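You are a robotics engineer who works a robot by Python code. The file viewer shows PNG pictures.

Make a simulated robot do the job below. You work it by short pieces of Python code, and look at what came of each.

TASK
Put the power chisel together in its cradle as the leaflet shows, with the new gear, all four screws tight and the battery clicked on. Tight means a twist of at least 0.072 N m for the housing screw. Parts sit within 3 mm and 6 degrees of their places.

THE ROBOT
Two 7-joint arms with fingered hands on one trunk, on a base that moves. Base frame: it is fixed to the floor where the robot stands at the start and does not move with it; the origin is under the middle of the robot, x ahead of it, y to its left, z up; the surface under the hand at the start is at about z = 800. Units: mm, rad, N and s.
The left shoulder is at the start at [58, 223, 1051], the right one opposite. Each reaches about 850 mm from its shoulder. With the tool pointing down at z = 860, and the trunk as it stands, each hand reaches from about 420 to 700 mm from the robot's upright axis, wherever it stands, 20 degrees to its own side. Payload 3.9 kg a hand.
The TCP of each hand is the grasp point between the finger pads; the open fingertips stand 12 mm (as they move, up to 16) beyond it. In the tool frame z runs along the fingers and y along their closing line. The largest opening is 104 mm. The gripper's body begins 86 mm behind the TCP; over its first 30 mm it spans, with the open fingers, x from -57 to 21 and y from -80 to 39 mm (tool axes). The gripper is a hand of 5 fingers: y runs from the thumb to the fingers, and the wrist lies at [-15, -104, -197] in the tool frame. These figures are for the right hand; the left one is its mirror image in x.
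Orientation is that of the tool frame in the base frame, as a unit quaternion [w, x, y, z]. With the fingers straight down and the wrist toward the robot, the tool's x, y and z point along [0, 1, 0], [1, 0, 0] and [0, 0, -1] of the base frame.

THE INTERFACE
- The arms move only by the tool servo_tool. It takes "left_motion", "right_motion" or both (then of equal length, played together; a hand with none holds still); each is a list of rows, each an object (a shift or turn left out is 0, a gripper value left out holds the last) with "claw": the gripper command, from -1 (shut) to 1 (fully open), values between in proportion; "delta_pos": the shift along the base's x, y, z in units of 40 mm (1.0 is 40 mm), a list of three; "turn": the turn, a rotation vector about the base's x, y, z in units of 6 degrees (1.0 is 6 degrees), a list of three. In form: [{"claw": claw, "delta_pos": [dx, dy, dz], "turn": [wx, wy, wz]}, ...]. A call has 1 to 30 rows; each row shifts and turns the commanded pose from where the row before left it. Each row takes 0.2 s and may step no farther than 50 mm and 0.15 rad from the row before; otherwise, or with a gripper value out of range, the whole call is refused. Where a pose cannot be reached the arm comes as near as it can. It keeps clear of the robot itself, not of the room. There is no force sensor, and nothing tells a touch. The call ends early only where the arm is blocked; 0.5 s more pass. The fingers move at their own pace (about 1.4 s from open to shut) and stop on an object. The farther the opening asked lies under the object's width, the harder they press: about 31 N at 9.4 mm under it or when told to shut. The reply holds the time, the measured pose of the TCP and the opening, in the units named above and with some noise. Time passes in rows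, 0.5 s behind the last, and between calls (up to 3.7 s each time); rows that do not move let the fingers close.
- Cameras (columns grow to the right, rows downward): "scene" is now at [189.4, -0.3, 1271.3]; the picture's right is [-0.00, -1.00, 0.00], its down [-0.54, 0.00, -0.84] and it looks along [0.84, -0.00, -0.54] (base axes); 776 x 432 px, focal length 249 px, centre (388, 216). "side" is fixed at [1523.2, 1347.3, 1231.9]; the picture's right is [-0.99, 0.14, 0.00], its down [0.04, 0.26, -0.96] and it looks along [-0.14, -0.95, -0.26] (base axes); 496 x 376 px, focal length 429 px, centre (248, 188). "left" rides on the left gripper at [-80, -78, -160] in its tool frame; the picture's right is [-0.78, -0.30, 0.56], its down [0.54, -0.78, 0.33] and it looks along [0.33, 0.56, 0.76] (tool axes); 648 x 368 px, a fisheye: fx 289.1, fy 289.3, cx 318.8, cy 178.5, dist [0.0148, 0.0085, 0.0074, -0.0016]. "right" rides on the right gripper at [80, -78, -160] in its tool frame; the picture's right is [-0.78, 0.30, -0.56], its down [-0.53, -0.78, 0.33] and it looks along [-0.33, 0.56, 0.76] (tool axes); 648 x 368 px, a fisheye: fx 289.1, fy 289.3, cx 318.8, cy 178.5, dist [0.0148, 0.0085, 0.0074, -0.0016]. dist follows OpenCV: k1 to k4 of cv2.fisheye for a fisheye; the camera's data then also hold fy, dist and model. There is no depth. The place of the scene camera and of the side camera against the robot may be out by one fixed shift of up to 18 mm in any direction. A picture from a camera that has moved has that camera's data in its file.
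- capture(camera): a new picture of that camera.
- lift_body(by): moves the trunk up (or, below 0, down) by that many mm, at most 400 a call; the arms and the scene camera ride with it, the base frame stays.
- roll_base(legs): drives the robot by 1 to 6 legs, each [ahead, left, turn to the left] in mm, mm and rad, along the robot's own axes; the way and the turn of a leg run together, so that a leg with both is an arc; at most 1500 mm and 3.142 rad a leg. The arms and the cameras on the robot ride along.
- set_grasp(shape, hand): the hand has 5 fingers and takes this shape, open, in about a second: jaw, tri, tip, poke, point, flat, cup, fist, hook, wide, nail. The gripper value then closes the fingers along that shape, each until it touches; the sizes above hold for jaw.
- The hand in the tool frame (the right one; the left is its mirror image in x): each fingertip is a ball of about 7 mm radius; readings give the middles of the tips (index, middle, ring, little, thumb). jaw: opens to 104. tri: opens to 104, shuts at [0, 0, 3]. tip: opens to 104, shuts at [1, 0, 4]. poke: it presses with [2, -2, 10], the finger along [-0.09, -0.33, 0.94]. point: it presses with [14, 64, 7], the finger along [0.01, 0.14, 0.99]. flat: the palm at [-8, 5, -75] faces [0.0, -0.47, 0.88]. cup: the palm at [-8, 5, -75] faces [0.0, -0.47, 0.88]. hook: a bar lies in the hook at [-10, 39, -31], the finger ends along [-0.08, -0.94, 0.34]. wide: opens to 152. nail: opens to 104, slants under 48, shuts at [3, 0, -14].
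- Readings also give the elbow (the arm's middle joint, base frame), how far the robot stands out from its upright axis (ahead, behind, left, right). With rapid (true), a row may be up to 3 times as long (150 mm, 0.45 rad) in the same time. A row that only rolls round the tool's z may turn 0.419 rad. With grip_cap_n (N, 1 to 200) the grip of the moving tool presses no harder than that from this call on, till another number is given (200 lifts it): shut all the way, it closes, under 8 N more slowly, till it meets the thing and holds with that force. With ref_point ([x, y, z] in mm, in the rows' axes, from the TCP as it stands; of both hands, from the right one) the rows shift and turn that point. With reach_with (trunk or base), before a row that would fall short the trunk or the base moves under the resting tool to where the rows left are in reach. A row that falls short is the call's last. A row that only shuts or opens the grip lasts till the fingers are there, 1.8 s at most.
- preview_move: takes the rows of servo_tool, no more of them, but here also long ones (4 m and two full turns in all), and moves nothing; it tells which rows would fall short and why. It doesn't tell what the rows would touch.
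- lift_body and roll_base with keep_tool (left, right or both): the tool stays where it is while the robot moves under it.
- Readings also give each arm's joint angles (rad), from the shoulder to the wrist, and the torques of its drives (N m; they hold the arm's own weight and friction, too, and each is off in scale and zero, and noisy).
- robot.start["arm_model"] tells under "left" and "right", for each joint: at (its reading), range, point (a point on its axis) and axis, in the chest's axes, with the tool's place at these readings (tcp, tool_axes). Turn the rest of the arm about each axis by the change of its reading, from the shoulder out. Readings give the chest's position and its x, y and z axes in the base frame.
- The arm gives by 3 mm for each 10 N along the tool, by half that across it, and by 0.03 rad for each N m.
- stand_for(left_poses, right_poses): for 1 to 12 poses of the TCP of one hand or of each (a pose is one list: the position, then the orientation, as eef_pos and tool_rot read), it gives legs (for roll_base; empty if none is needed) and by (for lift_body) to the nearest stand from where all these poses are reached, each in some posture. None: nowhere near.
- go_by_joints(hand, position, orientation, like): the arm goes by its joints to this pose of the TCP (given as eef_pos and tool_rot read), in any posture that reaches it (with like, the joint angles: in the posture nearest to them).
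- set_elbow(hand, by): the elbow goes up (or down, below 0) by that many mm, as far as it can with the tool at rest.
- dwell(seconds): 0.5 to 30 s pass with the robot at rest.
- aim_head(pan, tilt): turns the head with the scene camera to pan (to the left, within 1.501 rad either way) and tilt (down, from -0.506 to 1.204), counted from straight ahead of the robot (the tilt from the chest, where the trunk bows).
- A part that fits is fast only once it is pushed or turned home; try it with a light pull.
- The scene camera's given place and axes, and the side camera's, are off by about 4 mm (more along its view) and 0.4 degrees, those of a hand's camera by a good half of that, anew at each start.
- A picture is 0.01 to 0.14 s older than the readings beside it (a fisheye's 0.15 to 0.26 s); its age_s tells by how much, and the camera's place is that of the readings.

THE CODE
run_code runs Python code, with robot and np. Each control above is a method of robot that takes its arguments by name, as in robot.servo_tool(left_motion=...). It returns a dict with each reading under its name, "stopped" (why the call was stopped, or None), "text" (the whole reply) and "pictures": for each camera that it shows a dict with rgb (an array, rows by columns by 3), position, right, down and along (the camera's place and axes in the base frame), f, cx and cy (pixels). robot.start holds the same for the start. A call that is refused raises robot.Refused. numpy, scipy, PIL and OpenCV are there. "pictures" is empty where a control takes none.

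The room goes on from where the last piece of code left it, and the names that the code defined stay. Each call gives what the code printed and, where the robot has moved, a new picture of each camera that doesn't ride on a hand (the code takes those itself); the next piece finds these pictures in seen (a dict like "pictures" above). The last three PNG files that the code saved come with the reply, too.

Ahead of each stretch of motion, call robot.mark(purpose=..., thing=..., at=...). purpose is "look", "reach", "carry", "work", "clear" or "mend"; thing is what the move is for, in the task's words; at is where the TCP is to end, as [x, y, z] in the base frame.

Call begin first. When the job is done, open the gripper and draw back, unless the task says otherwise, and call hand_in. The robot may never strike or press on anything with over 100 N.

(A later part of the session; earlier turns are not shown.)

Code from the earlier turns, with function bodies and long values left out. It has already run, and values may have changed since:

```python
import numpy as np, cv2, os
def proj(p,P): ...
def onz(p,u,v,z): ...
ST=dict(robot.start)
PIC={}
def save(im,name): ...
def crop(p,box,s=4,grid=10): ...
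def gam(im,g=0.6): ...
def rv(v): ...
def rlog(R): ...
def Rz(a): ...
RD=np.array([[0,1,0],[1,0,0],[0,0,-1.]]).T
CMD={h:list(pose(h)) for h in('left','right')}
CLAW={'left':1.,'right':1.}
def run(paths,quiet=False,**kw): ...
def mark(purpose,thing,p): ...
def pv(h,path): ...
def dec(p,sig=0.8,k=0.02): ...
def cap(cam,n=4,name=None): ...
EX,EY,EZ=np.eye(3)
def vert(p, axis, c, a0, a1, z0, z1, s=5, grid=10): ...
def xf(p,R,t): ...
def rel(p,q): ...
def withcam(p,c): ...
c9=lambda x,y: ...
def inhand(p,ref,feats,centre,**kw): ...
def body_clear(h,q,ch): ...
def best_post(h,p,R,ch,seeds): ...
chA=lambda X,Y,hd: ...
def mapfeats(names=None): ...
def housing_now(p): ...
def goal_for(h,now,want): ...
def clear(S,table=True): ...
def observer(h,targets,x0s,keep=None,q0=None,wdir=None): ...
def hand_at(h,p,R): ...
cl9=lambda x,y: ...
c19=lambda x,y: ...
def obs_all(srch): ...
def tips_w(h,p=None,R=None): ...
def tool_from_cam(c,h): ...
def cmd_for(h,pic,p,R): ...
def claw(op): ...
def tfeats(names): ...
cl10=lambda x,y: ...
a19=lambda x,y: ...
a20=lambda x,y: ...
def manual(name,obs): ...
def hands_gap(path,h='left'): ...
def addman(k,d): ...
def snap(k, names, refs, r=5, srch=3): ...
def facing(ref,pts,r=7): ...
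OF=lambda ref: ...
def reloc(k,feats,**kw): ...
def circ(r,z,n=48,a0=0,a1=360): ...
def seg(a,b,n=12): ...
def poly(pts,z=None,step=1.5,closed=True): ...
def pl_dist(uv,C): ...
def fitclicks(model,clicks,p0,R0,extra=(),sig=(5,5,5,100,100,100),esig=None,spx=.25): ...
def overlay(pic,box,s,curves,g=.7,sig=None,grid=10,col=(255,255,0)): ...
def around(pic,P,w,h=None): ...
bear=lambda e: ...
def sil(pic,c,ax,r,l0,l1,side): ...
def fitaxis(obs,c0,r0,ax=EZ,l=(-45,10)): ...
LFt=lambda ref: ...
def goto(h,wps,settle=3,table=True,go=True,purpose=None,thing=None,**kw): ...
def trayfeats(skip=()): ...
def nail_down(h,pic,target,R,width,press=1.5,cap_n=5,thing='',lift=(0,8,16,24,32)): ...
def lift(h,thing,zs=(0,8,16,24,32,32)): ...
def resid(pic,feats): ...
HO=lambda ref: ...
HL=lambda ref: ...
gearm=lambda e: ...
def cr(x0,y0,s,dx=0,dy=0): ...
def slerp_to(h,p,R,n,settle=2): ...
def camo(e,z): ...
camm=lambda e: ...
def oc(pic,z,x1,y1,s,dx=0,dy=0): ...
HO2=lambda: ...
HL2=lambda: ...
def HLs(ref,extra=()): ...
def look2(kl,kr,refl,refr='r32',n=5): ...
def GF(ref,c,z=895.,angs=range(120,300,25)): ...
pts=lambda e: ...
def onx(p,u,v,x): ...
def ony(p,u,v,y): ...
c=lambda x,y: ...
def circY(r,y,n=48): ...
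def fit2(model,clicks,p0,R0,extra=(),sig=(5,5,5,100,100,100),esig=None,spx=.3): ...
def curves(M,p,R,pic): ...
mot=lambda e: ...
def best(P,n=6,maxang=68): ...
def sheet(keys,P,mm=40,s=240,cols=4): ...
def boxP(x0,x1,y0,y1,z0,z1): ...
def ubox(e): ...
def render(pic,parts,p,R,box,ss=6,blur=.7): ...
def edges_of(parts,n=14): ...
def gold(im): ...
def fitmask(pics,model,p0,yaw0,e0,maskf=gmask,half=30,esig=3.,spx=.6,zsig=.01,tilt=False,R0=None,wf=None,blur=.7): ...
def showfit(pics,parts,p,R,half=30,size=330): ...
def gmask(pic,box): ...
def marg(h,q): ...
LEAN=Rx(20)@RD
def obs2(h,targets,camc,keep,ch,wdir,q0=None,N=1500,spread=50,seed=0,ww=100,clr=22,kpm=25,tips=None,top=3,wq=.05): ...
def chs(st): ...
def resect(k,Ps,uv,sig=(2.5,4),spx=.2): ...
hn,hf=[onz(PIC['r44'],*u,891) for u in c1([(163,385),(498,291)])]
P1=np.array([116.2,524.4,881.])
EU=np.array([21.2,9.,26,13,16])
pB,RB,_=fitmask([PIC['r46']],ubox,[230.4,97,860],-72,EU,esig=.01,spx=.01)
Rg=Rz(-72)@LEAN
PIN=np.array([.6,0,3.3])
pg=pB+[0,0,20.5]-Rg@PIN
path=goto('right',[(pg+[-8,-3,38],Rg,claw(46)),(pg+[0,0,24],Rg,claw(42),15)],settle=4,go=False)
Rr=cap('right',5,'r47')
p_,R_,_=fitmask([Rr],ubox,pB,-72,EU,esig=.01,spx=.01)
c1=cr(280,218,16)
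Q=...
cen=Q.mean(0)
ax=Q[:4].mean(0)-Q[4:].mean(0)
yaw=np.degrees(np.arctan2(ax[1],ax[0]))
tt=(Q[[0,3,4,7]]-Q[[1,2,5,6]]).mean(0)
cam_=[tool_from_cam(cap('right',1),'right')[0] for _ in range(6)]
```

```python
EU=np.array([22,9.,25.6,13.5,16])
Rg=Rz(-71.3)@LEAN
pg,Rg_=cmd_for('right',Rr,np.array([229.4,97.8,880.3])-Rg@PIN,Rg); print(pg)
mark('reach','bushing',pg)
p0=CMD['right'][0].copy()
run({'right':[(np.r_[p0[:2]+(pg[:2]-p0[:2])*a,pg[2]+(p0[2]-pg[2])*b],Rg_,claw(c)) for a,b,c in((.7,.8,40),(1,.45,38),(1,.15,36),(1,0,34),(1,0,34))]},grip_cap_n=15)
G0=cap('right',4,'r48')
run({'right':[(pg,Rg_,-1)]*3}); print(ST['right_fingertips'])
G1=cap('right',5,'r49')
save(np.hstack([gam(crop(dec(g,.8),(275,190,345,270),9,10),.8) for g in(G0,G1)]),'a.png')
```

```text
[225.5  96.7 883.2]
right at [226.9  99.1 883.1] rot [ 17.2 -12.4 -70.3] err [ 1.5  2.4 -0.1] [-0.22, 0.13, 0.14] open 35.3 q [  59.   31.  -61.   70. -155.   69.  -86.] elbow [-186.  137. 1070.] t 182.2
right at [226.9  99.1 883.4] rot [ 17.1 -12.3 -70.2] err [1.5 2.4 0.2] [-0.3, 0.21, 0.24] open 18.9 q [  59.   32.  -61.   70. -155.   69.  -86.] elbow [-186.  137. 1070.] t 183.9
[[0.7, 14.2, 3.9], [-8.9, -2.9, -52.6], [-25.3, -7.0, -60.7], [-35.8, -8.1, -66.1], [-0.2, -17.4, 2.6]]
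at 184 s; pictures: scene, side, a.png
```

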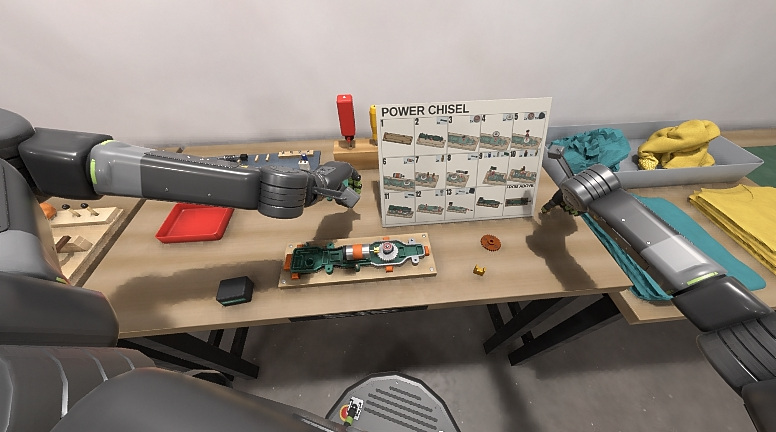

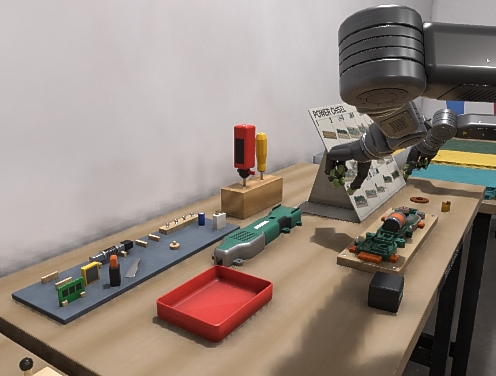

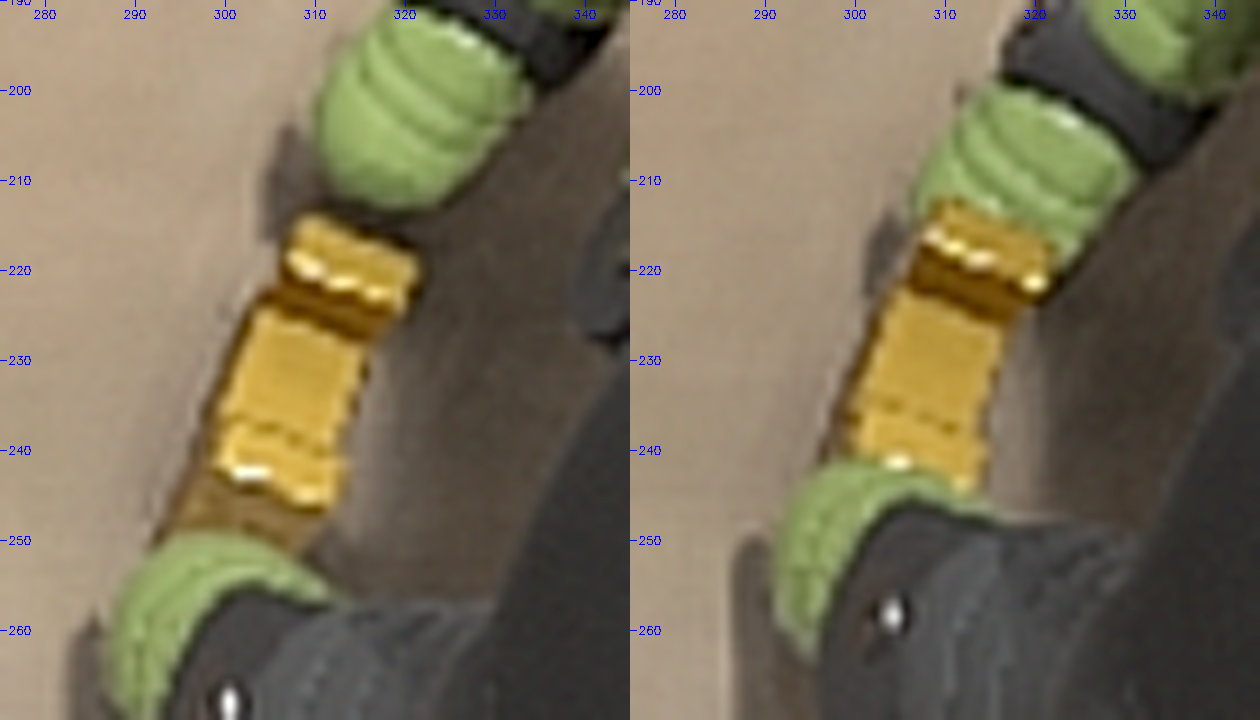

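```python
p,R=CMD['right']; Rp=LEAN
ph=P1+[0,0,20.3+14]-Rp@PIN; print(ph)
wps=[(p+[-4,0,22],R,None,14),([150,130,940],Rz(-60)@LEAN,None),([105,440,945],Rz(-6)@LEAN,None),(ph+[0,-4,14],Rp,None,25),(ph,Rp,None,10)]
path=goto('right',wps,settle=6,go=False); r=pv('right',path)
```

```text
[116.2 522.7 918.2]
right 25 rows; ik err 0.0 q [  57.   20.  -74.  110. -144.   69. -111.] {'leaf': (22.0, 16, 0), 'cradle': (15.0, 0, 18), 'table': (17.0, 0, 0)}
every row is in reach
at 184 s; pictures: scene, side
```

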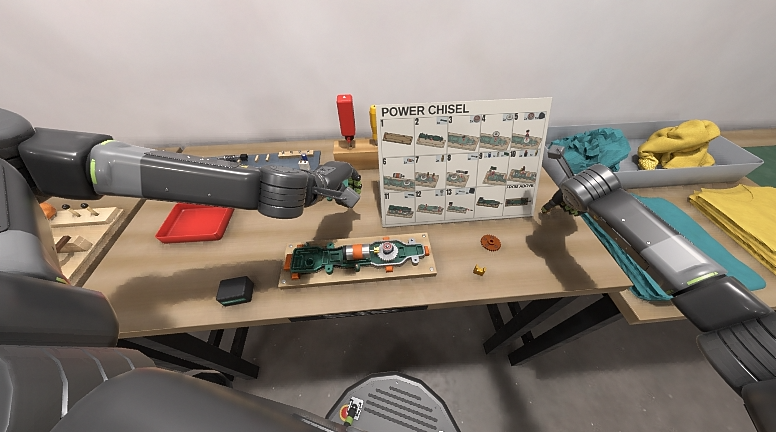

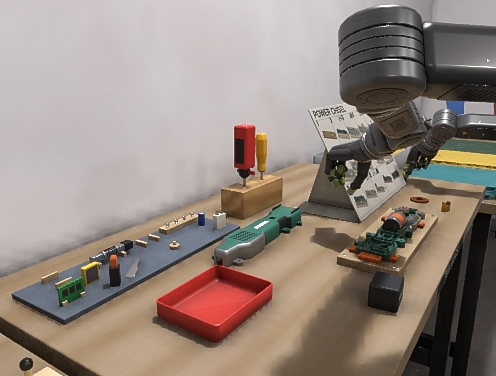

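```python
ph=P1+[0,-1.5,20.3+17]-Rp@PIN
wps[-2]=(ph+[0,-4,14],Rp,None,25); wps[-1]=(ph,Rp,None,10)
path=goto('right',wps,settle=5,purpose='carry',thing='bushing',grip_cap_n=18)
Rr=cap('right',5,'r50'); L=cap('left',5,'l47')
reloc('l47',HLs('l46'),srch=(4,2),sig=(2.5,4),spx=.1)
save(gam(crop(dec(Rr,.8),(220,140,400,320),5,20),.8),'a.png'); save(gam(crop(dec(L,1.),(520,185,648,320),7,10),.8),'b.png')
```

```text
right 24 rows; ik err 0.0 q [  57.   20.  -74.  110. -144.   69. -111.] {'leaf': (22.0, 16, 0), 'cradle': (18.0, 0, 18), 'table': (17.0, 0, 0)}
right at [117.3 523.4 922.5] rot [20.2 -0.   0. ] err [1.1 2.2 1.3] [0.16, -0.01, 0.02] open 15.7 q [  58.   20.  -74.  111. -143.   69. -110.] elbow [-147.  188. 1046.] t 188.9
localize 4 of 16 med 0.82 max 1.71 shift [-0.3 -1.2 -0.1] mrad [0.2 0.9 2.8]
at 189 s; pictures: scene, side, a.png, b.png
```

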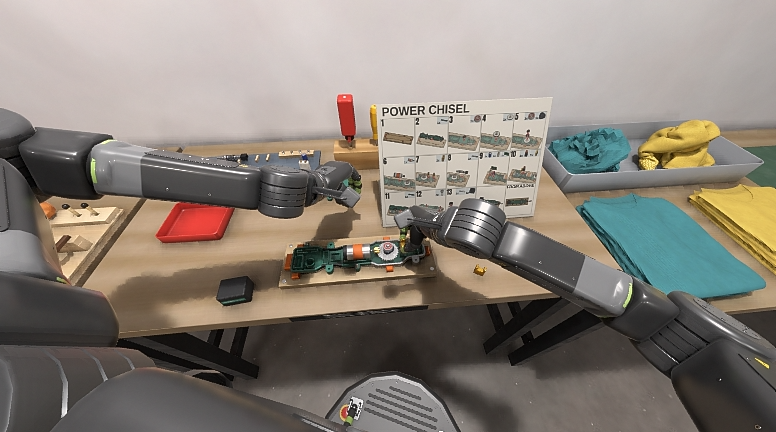

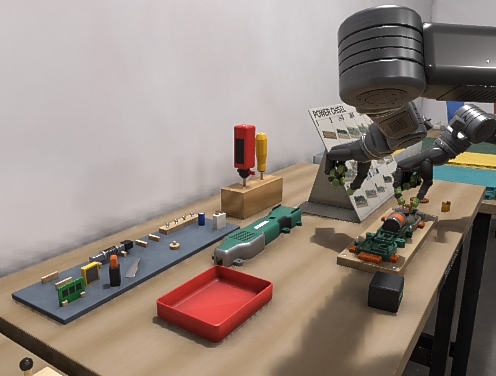

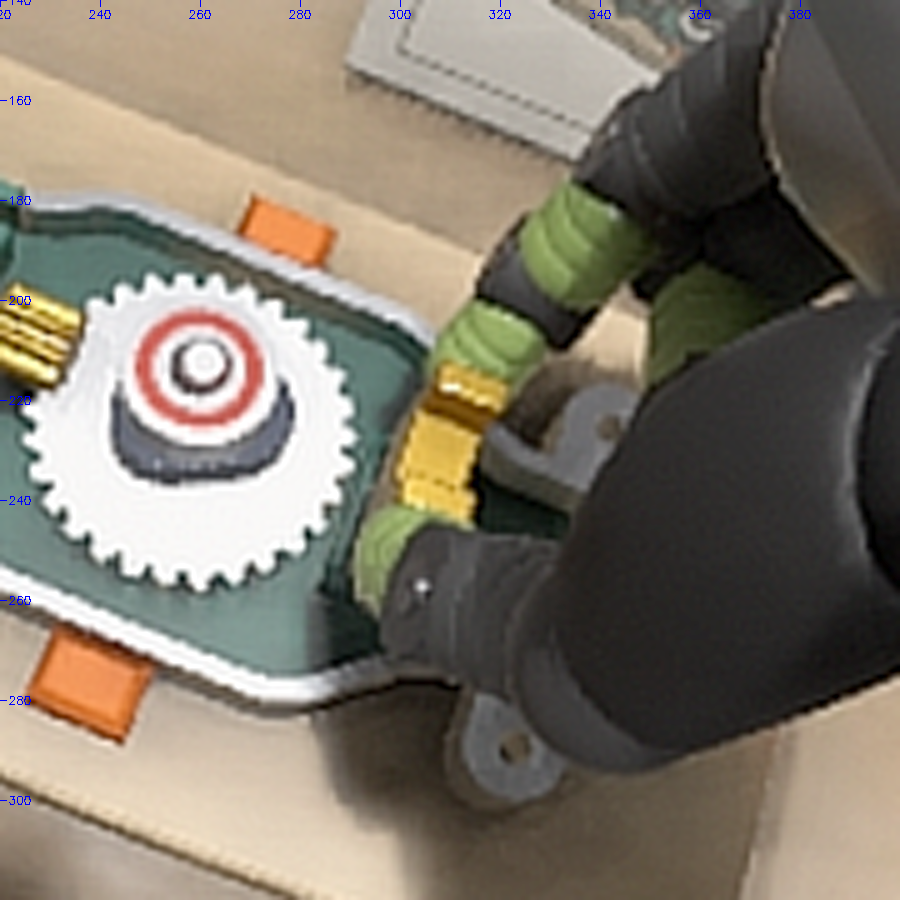

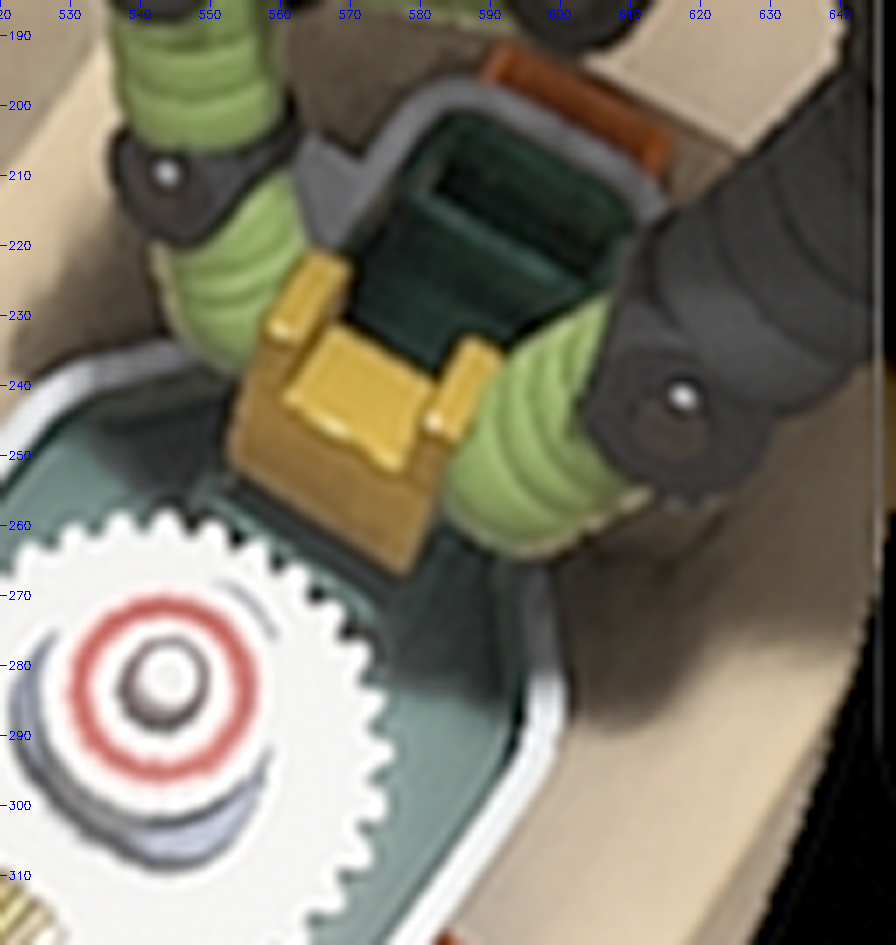

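```python
def NF(ref):
    fs=[(PIC[ref],np.array([115.9,558.3,916.5]),EY,EX,8)]
    for a in np.radians([20,60,120,160,200,340]): fs.append((PIC[ref],np.array([115.9+26*np.cos(a),558.3+26*np.sin(a),895.]),EY,EX,7))
    for P in(hn,hf,[116,468,889],[152,570,891],[80,570,891],[84,530,891],[148,530,891],[96,597,891],[138,597,891]): fs.append((PIC[ref],np.array(P,float),EY,EX,7))
    return fs
reloc('l47',NF('l46'),srch=(4,2),sig=(2.5,4),spx=.1)
print(onz(L,*cr(520,185,7)([(165,685)])[0],918.6))
c1=cr(220,140,5)
print([onz(Rr,*u,z).round(1).tolist() for u,z in zip(c1([(513,746),(610,428),(201,366)]),(891,891,918.6))])
resect('r50',[hn,hf,[115.9,558.3,918.6]],c1([(513,746),(610,428),(201,366)]))
save(np.hstack([gam(crop(dec(Rr,.8),(288,205,328,255),15,10),.8),gam(crop(dec(L,1.),(548,218,598,268),15,10),.8)]),'a.png')
```

```text
localize 12 of 16 med 0.07 max 1.88 shift [-0.9  0.4  0.7] mrad [2.8 0.6 3.8]
[115.5 559.3 918.6]
[[88.2, 498.2, 891.0], [143.4, 498.2, 891.0], [114.5, 560.0, 918.6]]
resect [ 1.2 -2.1  0.8  2.4  1.1 -0.1] [[0.0, 0.4], [-0.5, -0.1], [0.2, -0.1]]
at 189 s; pictures: a.png
```

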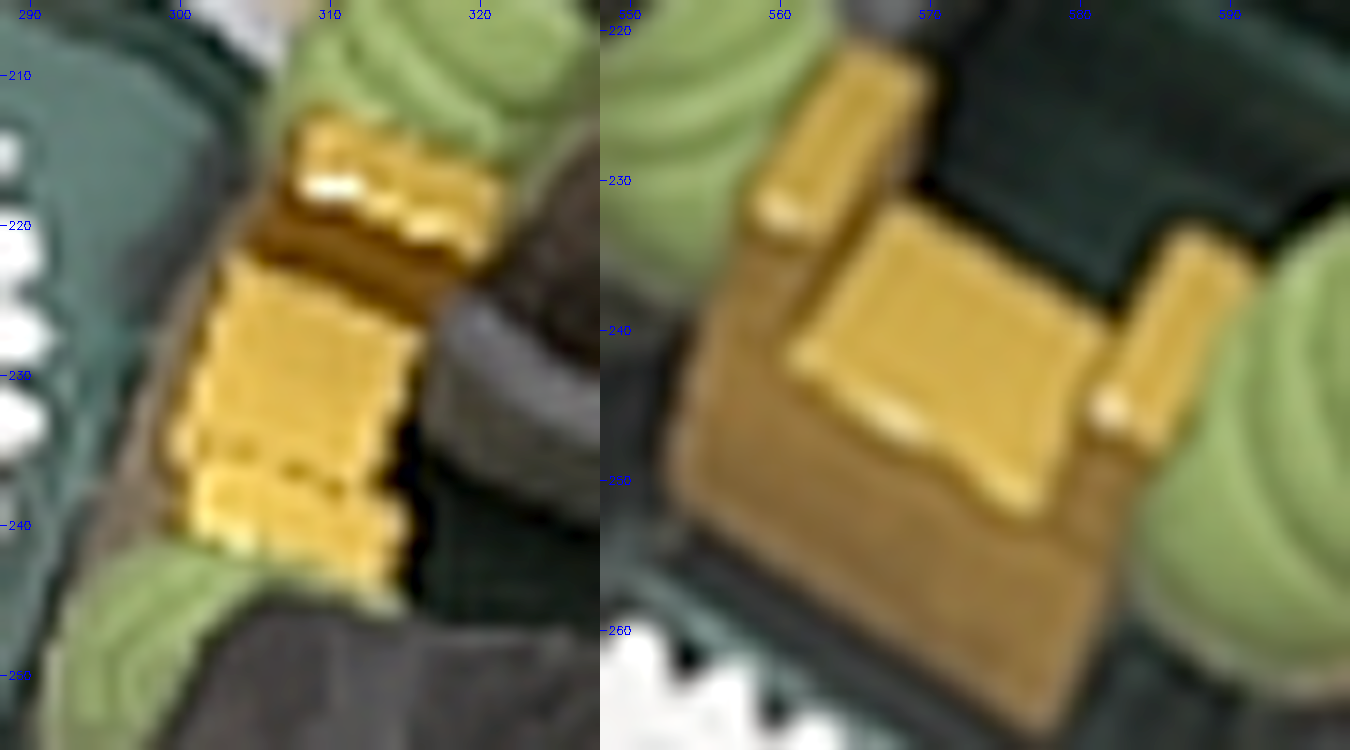

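```python
def um(e):
    W,T,H,g,hb=e; d={}
    for nx,sx in(('f',1),('n',-1)):
        for ny,sy in(('r',1),('f',-1)):
            d['o'+nx+ny]=np.array([sx*W/2,sy*T/2,H]); d['i'+nx+ny]=np.array([sx*g/2,sy*T/2,H]); d['c'+nx+ny]=np.array([sx*g/2,sy*T/2,hb]); d['b'+nx+ny]=np.array([sx*W/2,sy*T/2,0])
    return d
def cl(pic,c,d): return [(pic,k,c([v])) for k,v in d.items()]
cL=cr(548,218,15,600); cR=cr(288,205,15)
ck=cl(L,cL,dict(off=(845,35),iff=(935,68),ifr=(822,247),ofr=(745,210),inf=(1180,222),onf=(1262,262),onr=(1168,455),inr=(1085,418),cff=(898,195),cfr=(783,365),bfr=(660,495),bnr=(1050,745)))+cl(Rr,cR,dict(ofr=(310,108),off=(515,178),iff=(485,265),ifr=(288,195),cfr=(232,250),cff=(428,330),inr=(205,452),inf=(412,500),onf=(385,605),onr=(180,535)))
pu,Ru,eu=fit2(um,ck,P1+[0,0,18],np.eye(3),EU,sig=(5,5,5,25,25,100),esig=[1,1,.5,1,.5],spx=.4)
pt,Rt=tool_from_cam(Rr,'right'); print(pt,pt[2]-pu[2], 'at grip', tool_from_cam(PIC['r49'],'right')[0][2]-860)
save(np.hstack([overlay(Rr,(278,205,328,275),11,[pu+edges_of(ubox(eu),8)@Ru.T]),overlay(L,(540,210,600,280),11,[pu+edges_of(ubox(eu),8)@Ru.T,P1+[0,0,7.8]+edges_of([boxP(-12.3,12.3,-6.4,6.4,0,0)])])]),'a.png')
```

```text
fit [116.57, 524.67, 898.05] turn [3.8 1.1 3. ] extra [21.64, 9.93, 25.83, 13.25, 16.53] sd [0.25, 0.37, 0.53] [0.9 0.6 0.5] rms [0.28, 0.57, 0.17, 0.66, 0.35, 0.35, 0.42, 1.01, 0.37, 0.44, 0.22, 0.97, 0.34, 0.7, 0.17, 0.5, 0.77, 0.59, 0.28, 1.3, 0.38, 0.3]
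[117.9 521.6 922.8] 24.751236683211573 at grip 24.31450953805745
at 189 s; pictures: a.png
```

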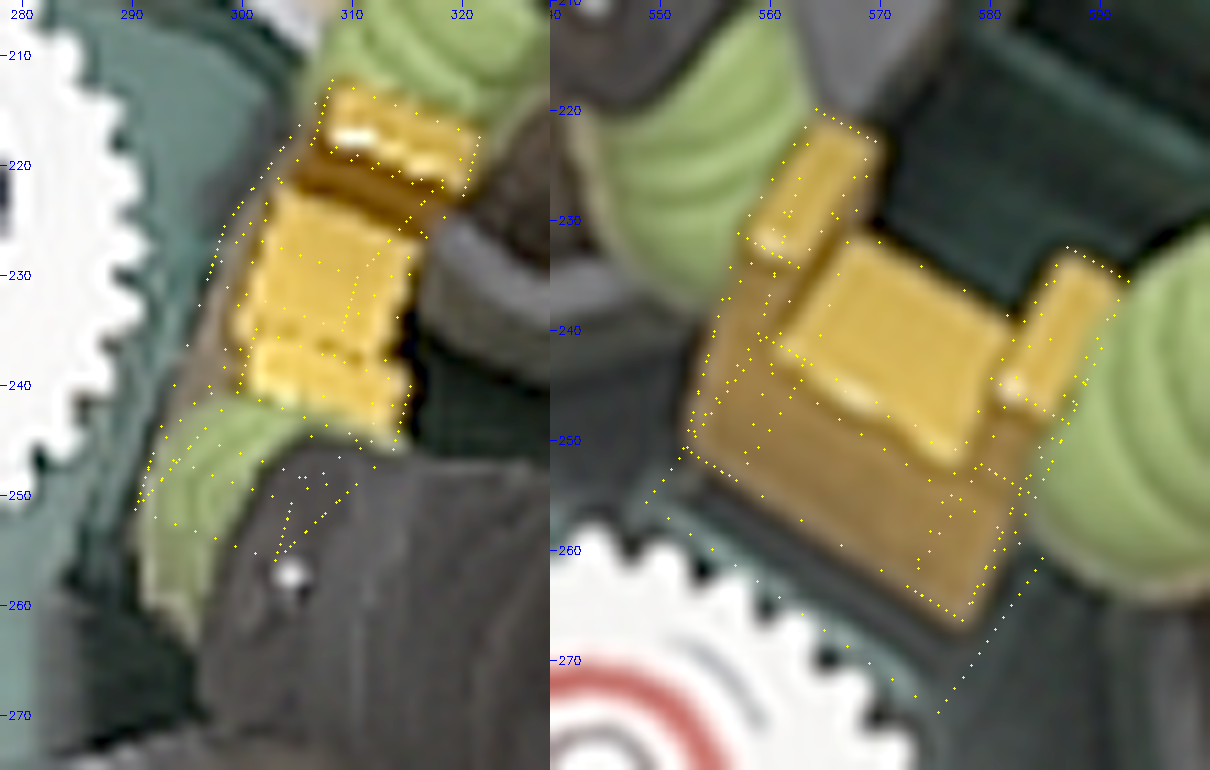

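```python
Rnow=rv(np.radians([2.5,.5,2.7]))
pg,Rg=goal_for('right',(pu+[0,.1,0],Rnow),(P1+[0,0,5.5],np.eye(3))); print(pg,np.degrees(rlog(Rg@RD.T)))
def lower(h,pg,Rg,ds,al=(.6,1),hold=2):
    p0,R0=CMD[h]; w=rlog(Rg@R0.T); H=p0[2]-pg[2]; al=list(al)+[1]*len(ds); path=[]
    for a,d in zip(al,ds): path.append((np.r_[p0[:2]+(pg[:2]-p0[:2])*a,p0[2]-H*d],rv(w*a)@R0,CLAW[h]))
    return path+[path[-1]]*hold
mark('carry','bushing',pg-[0,0,5.5])
run({'right':lower('right',pg,Rg,(.05,.2,.45,.7,.9,1))})
Rr=cap('right',5,'r51'); L=cap('left',5,'l48')
reloc('l48',NF('l47'),srch=(4,2),sig=(2.5,4),spx=.1); reloc('r51',NF('r50'),srch=(4,2),sig=(2.5,4),spx=.1)
print(tool_from_cam(Rr,'right')[0]-pt)
pe=P1+[0,0,5.5]
save(np.hstack([overlay(Rr,(278,205,328,275),11,[pe+edges_of(ubox(eu),8)]),overlay(L,(540,210,600,280),11,[pe+edges_of(ubox(eu),8)])]),'a.png')
```

```text
[115.5 521.9 909.8] [17.5 -1.  -2.6]
right at [116.3 524.9 913.2] rot [17.9 -1.3 -2.5] err [0.8 3.  3.4] [0.44, -0.35, 0.05] open 15.8 q [  57.   19.  -76.  111. -148.   72. -107.] elbow [-146.  195. 1040.] t 190.6
localize 11 of 16 med 0.05 max 0.45 shift [-1.1 -0.4  0.5] mrad [1.7 1.8 6.1]
localize 14 of 16 med 0.11 max 1.5 shift [-1.1 -2.2  0.4] mrad [-0.2 -0.4  0.1]
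[-0.6  1.2 -9.1]
at 191 s; pictures: scene, side, a.png
```

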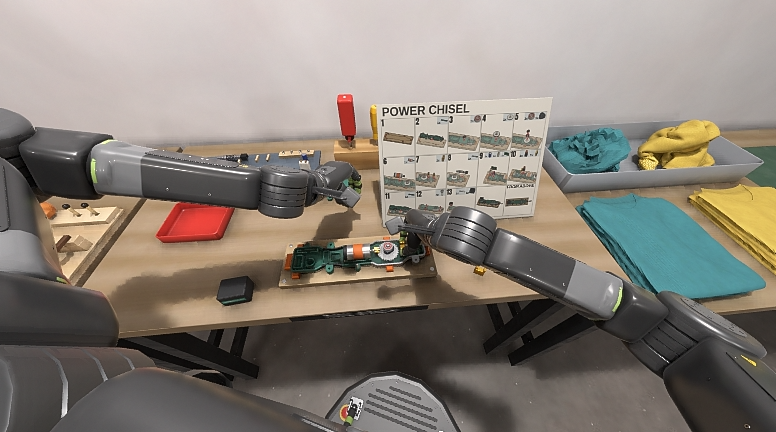

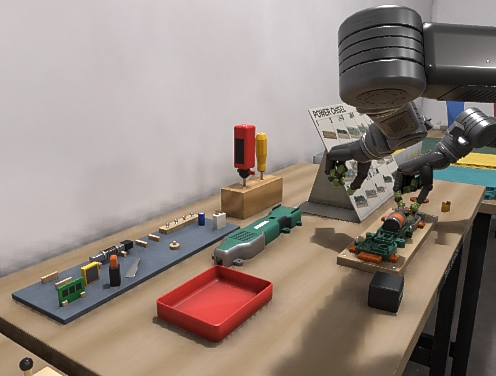

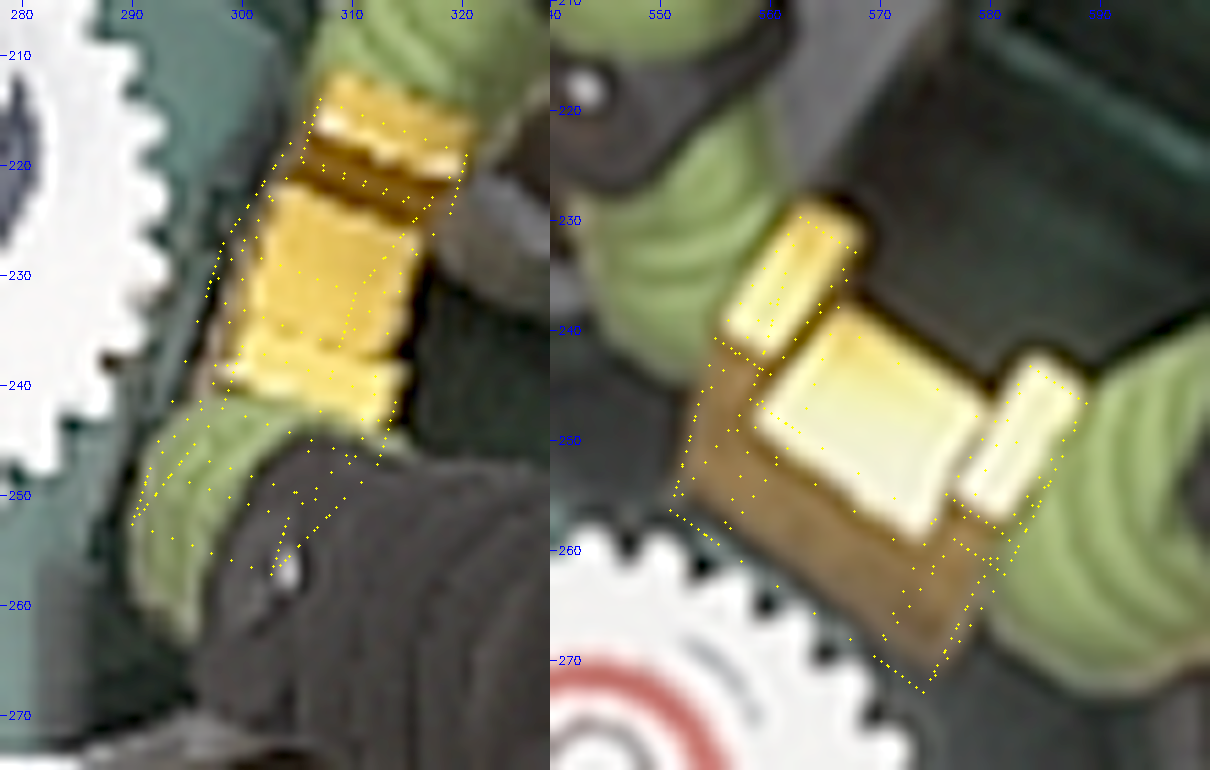

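```python
save(np.hstack([gam(crop(dec(Rr,.8),(286,205,326,255),15,10),.7),gam(crop(dec(L,1.),(543,224,593,274),15,10),.6)]),'a.png')
save(np.hstack([gam(crop(dec(PIC['l46'],1.),(544,232,594,282),13,10),.8),gam(crop(dec(PIC['r44'],.8),(125,137,175,187),13,10),.6)]),'b.png')
```

```text
at 191 s; pictures: a.png, b.png
```

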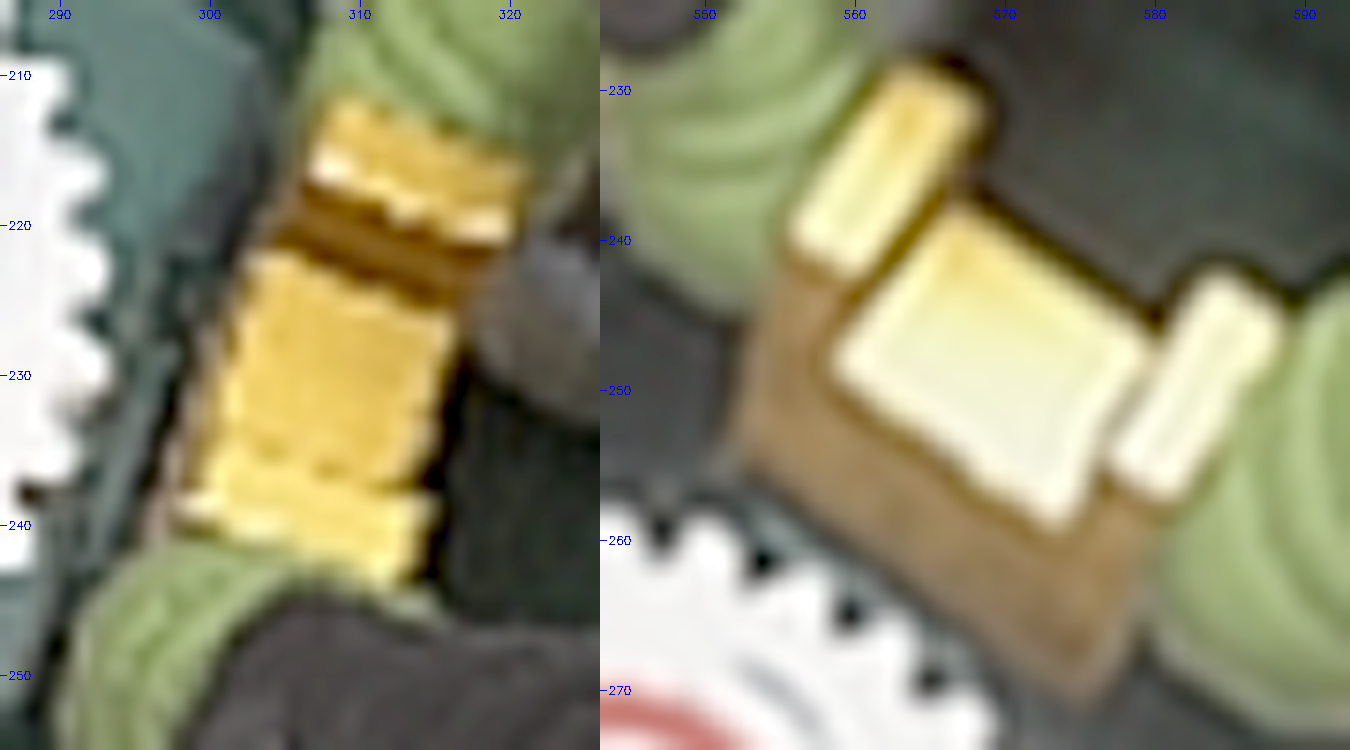

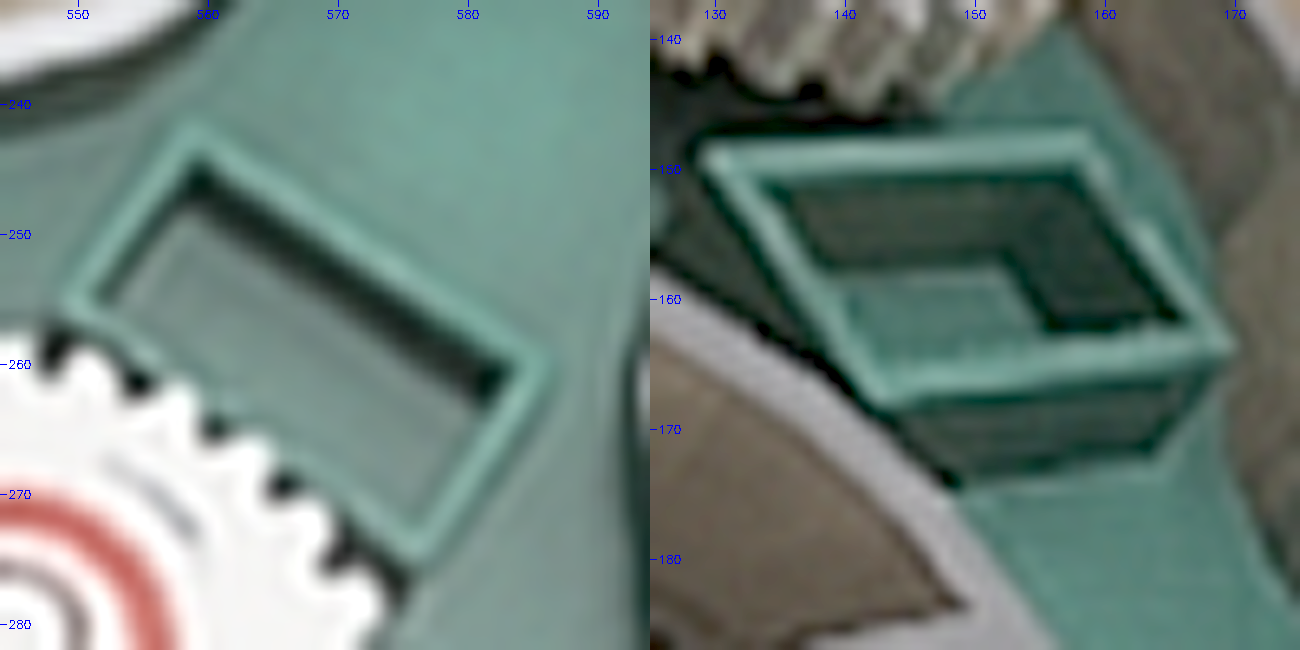

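```python
cL=cr(543,224,15,600); cR=cr(286,205,15)
ck=cl(L,cL,dict(off=(900,50),iff=(990,105),ifr=(862,285),ofr=(778,240),inf=(1212,262),onf=(1295,312),onr=(1175,508),inr=(1100,462),cff=(955,192),cfr=(825,368),bfr=(722,455),bnr=(1085,715)))+cl(Rr,cR,dict(ofr=(335,88),off=(535,158),iff=(505,252),ifr=(303,178),cfr=(255,245),cff=(460,318),inr=(203,445),inf=(430,495),onf=(398,598),onr=(178,520)))
def um2(e):
    d=um(e); d['rb']=np.linspace(d['bfr']+[3,0,0],d['bnr']-[3,0,0],5); return d
ck+=[(Rr,'rb',cR([(183,400),(160,470),(143,525)])),(L,'rb',cL([(800,508),(900,578),(1000,652)]))]
pu,Ru,eu=fit2(um2,ck,P1+[0,0,7.8],np.eye(3),[21.6,9.6,25.8,13.3,16.5],sig=(5,5,.5,25,25,100),esig=[.5,.5,.5,1,.5],spx=.4)
# pocket's inner outline
c1=cr(544,232,13); c2=cr(125,137,13,650)
Qa=np.array([onz(PIC['l46'],*u,888.8) for u in c1([(198,157),(515,372),(412,535),(92,305)])]); Qb=np.array([onz(PIC['r44'],*u,888.8) for u in c2([(1078,172),(1190,325),(885,372),(745,178)])])
print(Qa,Qb)
print([ (k,(pu+Ru@um(eu)[k]).round(1).tolist()) for k in('bff','bnf','bnr','bfr')])
```

```text
fit [116.34, 523.91, 889.63] turn [-3.1 -0.2 -0.4] extra [21.91, 10.16, 26.59, 13.2, 17.35] sd [0.24, 0.2, 0.46] [0.5 0.6 0.5] rms [0.16, 0.69, 0.46, 0.6, 0.26, 0.28, 0.14, 0.7, 0.15, 0.4, 0.27, 0.47, 0.78, 0.57, 0.02, 0.54, 0.44, 0.47, 0.53, 0.84, 0.24, 0.16, 0.33, 0.14]
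[[127.4 519.1 888.8]
 [104.9 519.  888.8]
 [104.5 530.2 888.8]
 [127.4 530.2 888.8]] [[127.9 529.6 888.8]
 [128.  519.5 888.8]
 [105.4 518.8 888.8]
 [104.8 530.3 888.8]]
[('bff', [127.3, 518.8, 889.9]), ('bnf', [105.3, 518.9, 889.9]), ('bnr', [105.4, 529.1, 889.3]), ('bfr', [127.3, 528.9, 889.4])]
at 191 s; pictures: none, as the robot has not moved
```

```python
P1=np.array([116.25,524.6,881.])
# the unloaded foot would be 2.4 mm lower than it is now
pg,Rg=goal_for('right',(np.r_[pu[:2],888.8-2.4],rv(np.radians([-2.6,0,0]))),(P1+[0,0,8.6],np.eye(3))); print(pg)
p0,R0=CMD['right']; mark('carry','bushing',pg-[0,0,8.6])
path=[(p0+[0,0,2.6],R0,-1),(pg,Rg,-1),(pg,Rg,-1)]+[(pg-[0,0,d],Rg,-1) for d in(1.5,3.2,5,5,5)]
run({'right':path})
Rr=cap('right',5,'r52'); L=cap('left',5,'l49')
reloc('l49',NF('l48'),srch=(4,2),sig=(2.5,4),spx=.1); reloc('r52',NF('r51'),srch=(4,2),sig=(2.5,4),spx=.1)
print(tool_from_cam(Rr,'right')[0]-tool_from_cam(PIC['r51'],'right')[0])
pe=P1+[0,0,3.6]
save(np.hstack([overlay(Rr,(278,205,328,275),11,[pe+edges_of(ubox(eu),8)]),overlay(L,(540,210,600,280),11,[pe+edges_of(ubox(eu),8)])]),'a.png')
```

```text
[115.4 521.5 912.9]
right at [116.2 523.6 910.8] rot [20.  -1.  -2.6] err [0.8 2.1 2.9] [-0.15, -0.13, -0.03] open 17.0 q [  56.   20.  -76.  111. -147.   70. -107.] elbow [-152.  190. 1040.] t 192.3
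localize 15 of 16 med 0.11 max 1.16 shift [-0.3  0.1  1. ] mrad [2.9 1.4 3.8]
localize 15 of 16 med 0.12 max 1.54 shift [ 0.4 -0.8  1.1] mrad [-4.1  1.3  0.7]
[ 0.1 -0.5 -1. ]
at 192 s; pictures: scene, side, a.png
```

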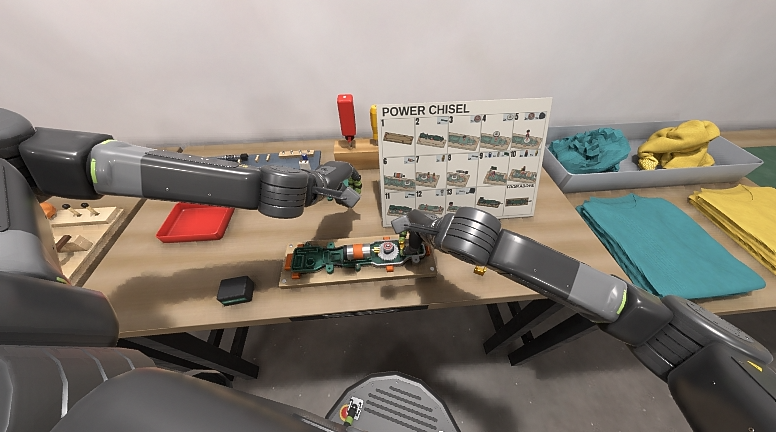

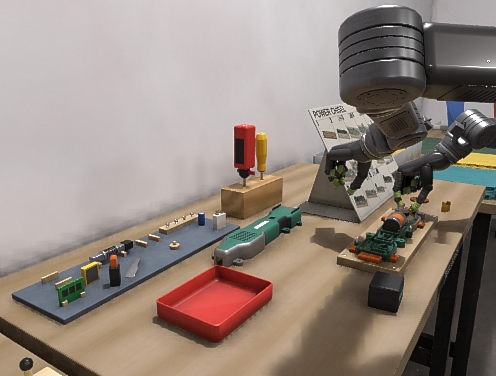

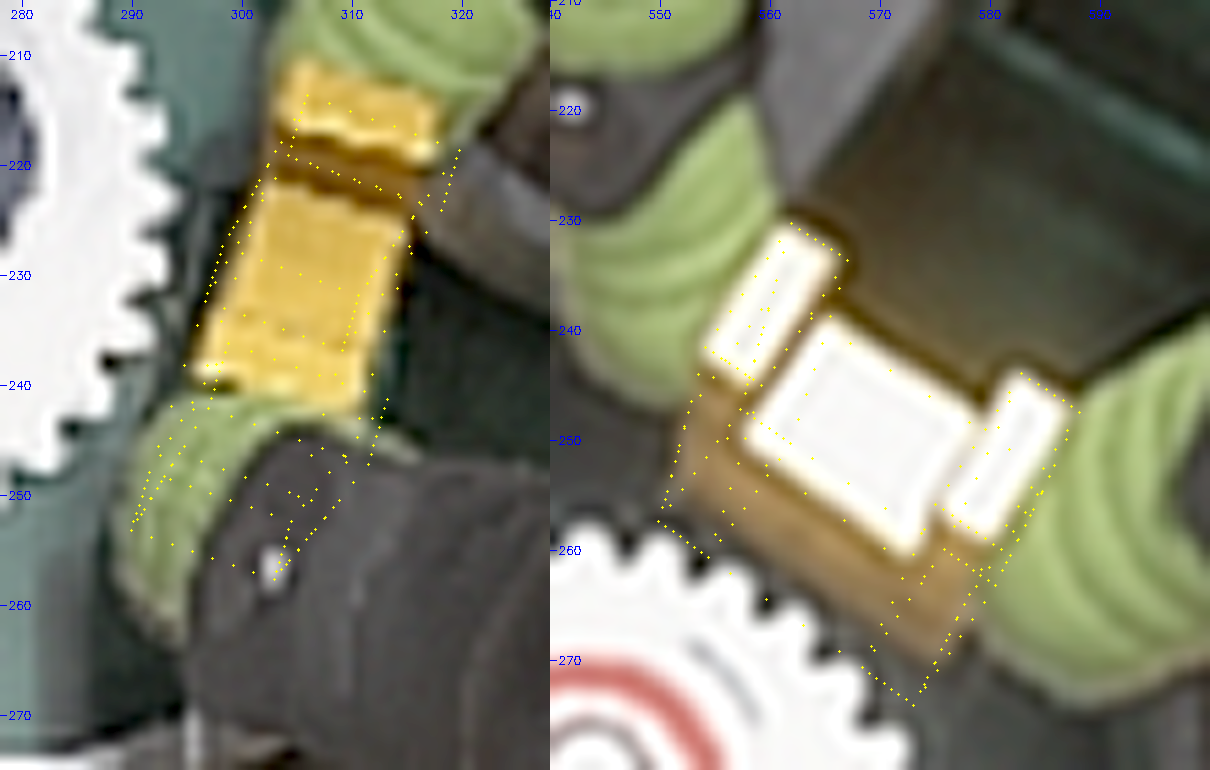

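```python
print(ST['right_fingertips'])
save(np.hstack([gam(crop(dec(Rr,.8),(286,205,326,255),15,10),.7),gam(crop(dec(L,1.),(543,224,593,274),15,10),.6)]),'a.png')
D=cap('side',8,'d11'); save(gam(crop(D,around(D,[116,524,905],30),14,10),.7),'b.png')
S=cap('scene',8,'s12'); save(gam(crop(S,around(S,[116,524,905],30),14,10),.7),'c.png')
```

```text
[[2.9, 14.1, 4.2], [-8.5, -2.0, -59.0], [-24.6, -5.2, -66.6], [-37.3, -5.5, -70.8], [2.5, -17.1, 3.5]]
at 192 s; pictures: a.png, b.png, c.png
```

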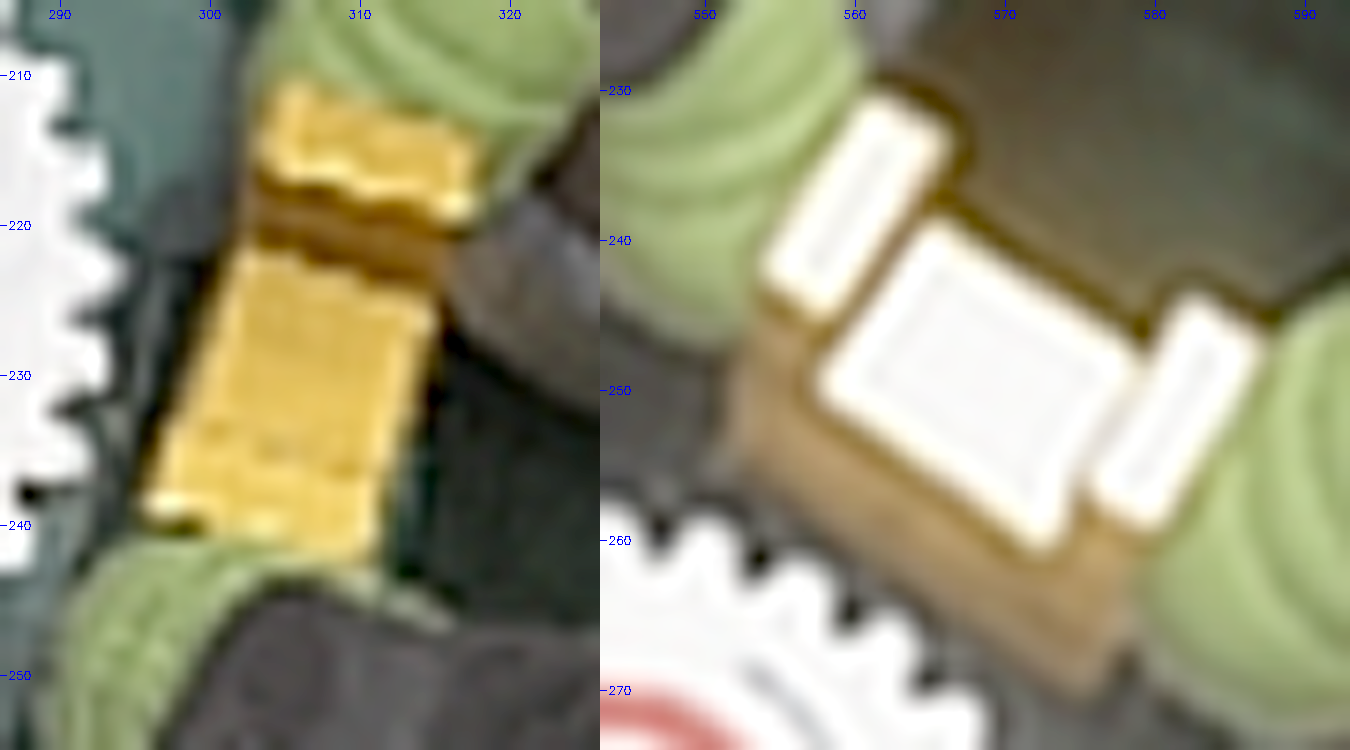

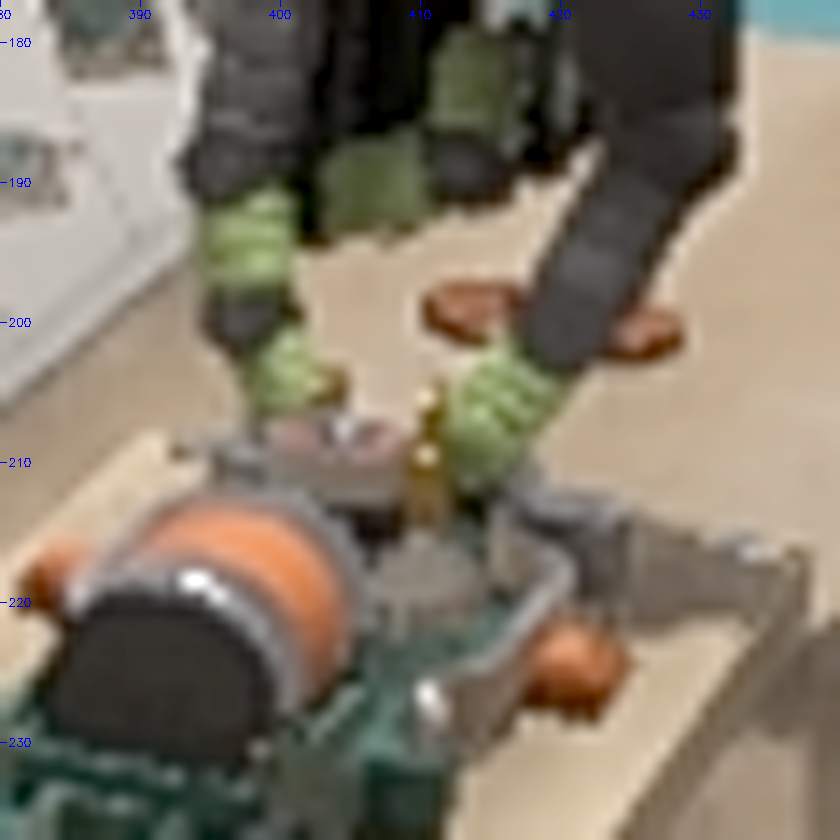

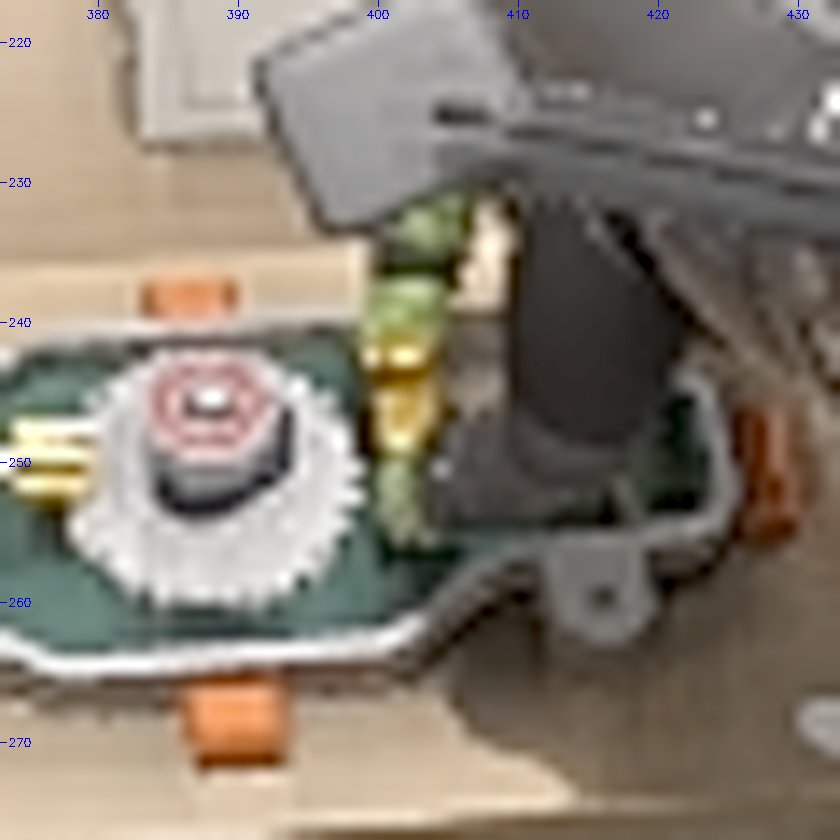

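```python
ck=cl(L,cL,dict(off=(872,82),iff=(957,132),ifr=(828,328),ofr=(750,278),inf=(1190,285),onf=(1272,335),onr=(1155,540),inr=(1078,490),cff=(935,208),cfr=(808,390),bfr=(720,452),bnr=(1085,705)))+cl(Rr,cR,dict(ofr=(285,72),off=(492,135),iff=(463,232),ifr=(255,165),cfr=(238,248),cff=(448,312),inr=(168,420),inf=(395,480),onf=(365,575),onr=(135,510)))
ck+=[(L,'rb',cL([(800,503),(900,572),(1000,648)]))]
pu,Ru,eu=fit2(um2,ck,P1+[0,0,7.8],np.eye(3),[21.9,10,26.2,13.2,17],sig=(5,5,1,200,25,100),esig=[.3,.3,.3,1,.3],spx=.4)
print([ (k,(pu+Ru@um(eu)[k]).round(1).tolist()) for k in('bff','bnf','bnr','bfr')])
pk=P1+[0,0,7.8]+edges_of([boxP(-11.45,11.45,-5.5,5.5,0,0)],16)
save(np.hstack([overlay(Rr,(278,205,328,275),11,[pk]),overlay(L,(540,210,600,280),11,[pk])]),'a.png')
```

```text
fit [116.28, 523.54, 889.44] turn [-7.   0.2  0.4] extra [21.98, 10.2, 26.27, 13.0, 17.03] sd [0.21, 0.21, 0.34] [0.4 0.5 0.4] rms [0.24, 0.32, 0.52, 0.72, 0.1, 0.2, 0.31, 0.78, 0.09, 0.42, 0.17, 0.26, 0.71, 0.4, 0.17, 0.48, 0.58, 0.53, 0.18, 0.41, 0.27, 0.14, 0.14]
[('bff', [127.3, 518.6, 890.0]), ('bnf', [105.3, 518.4, 890.1]), ('bnr', [105.3, 528.5, 888.9]), ('bfr', [127.2, 528.7, 888.8])]
at 192 s; pictures: a.png
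```

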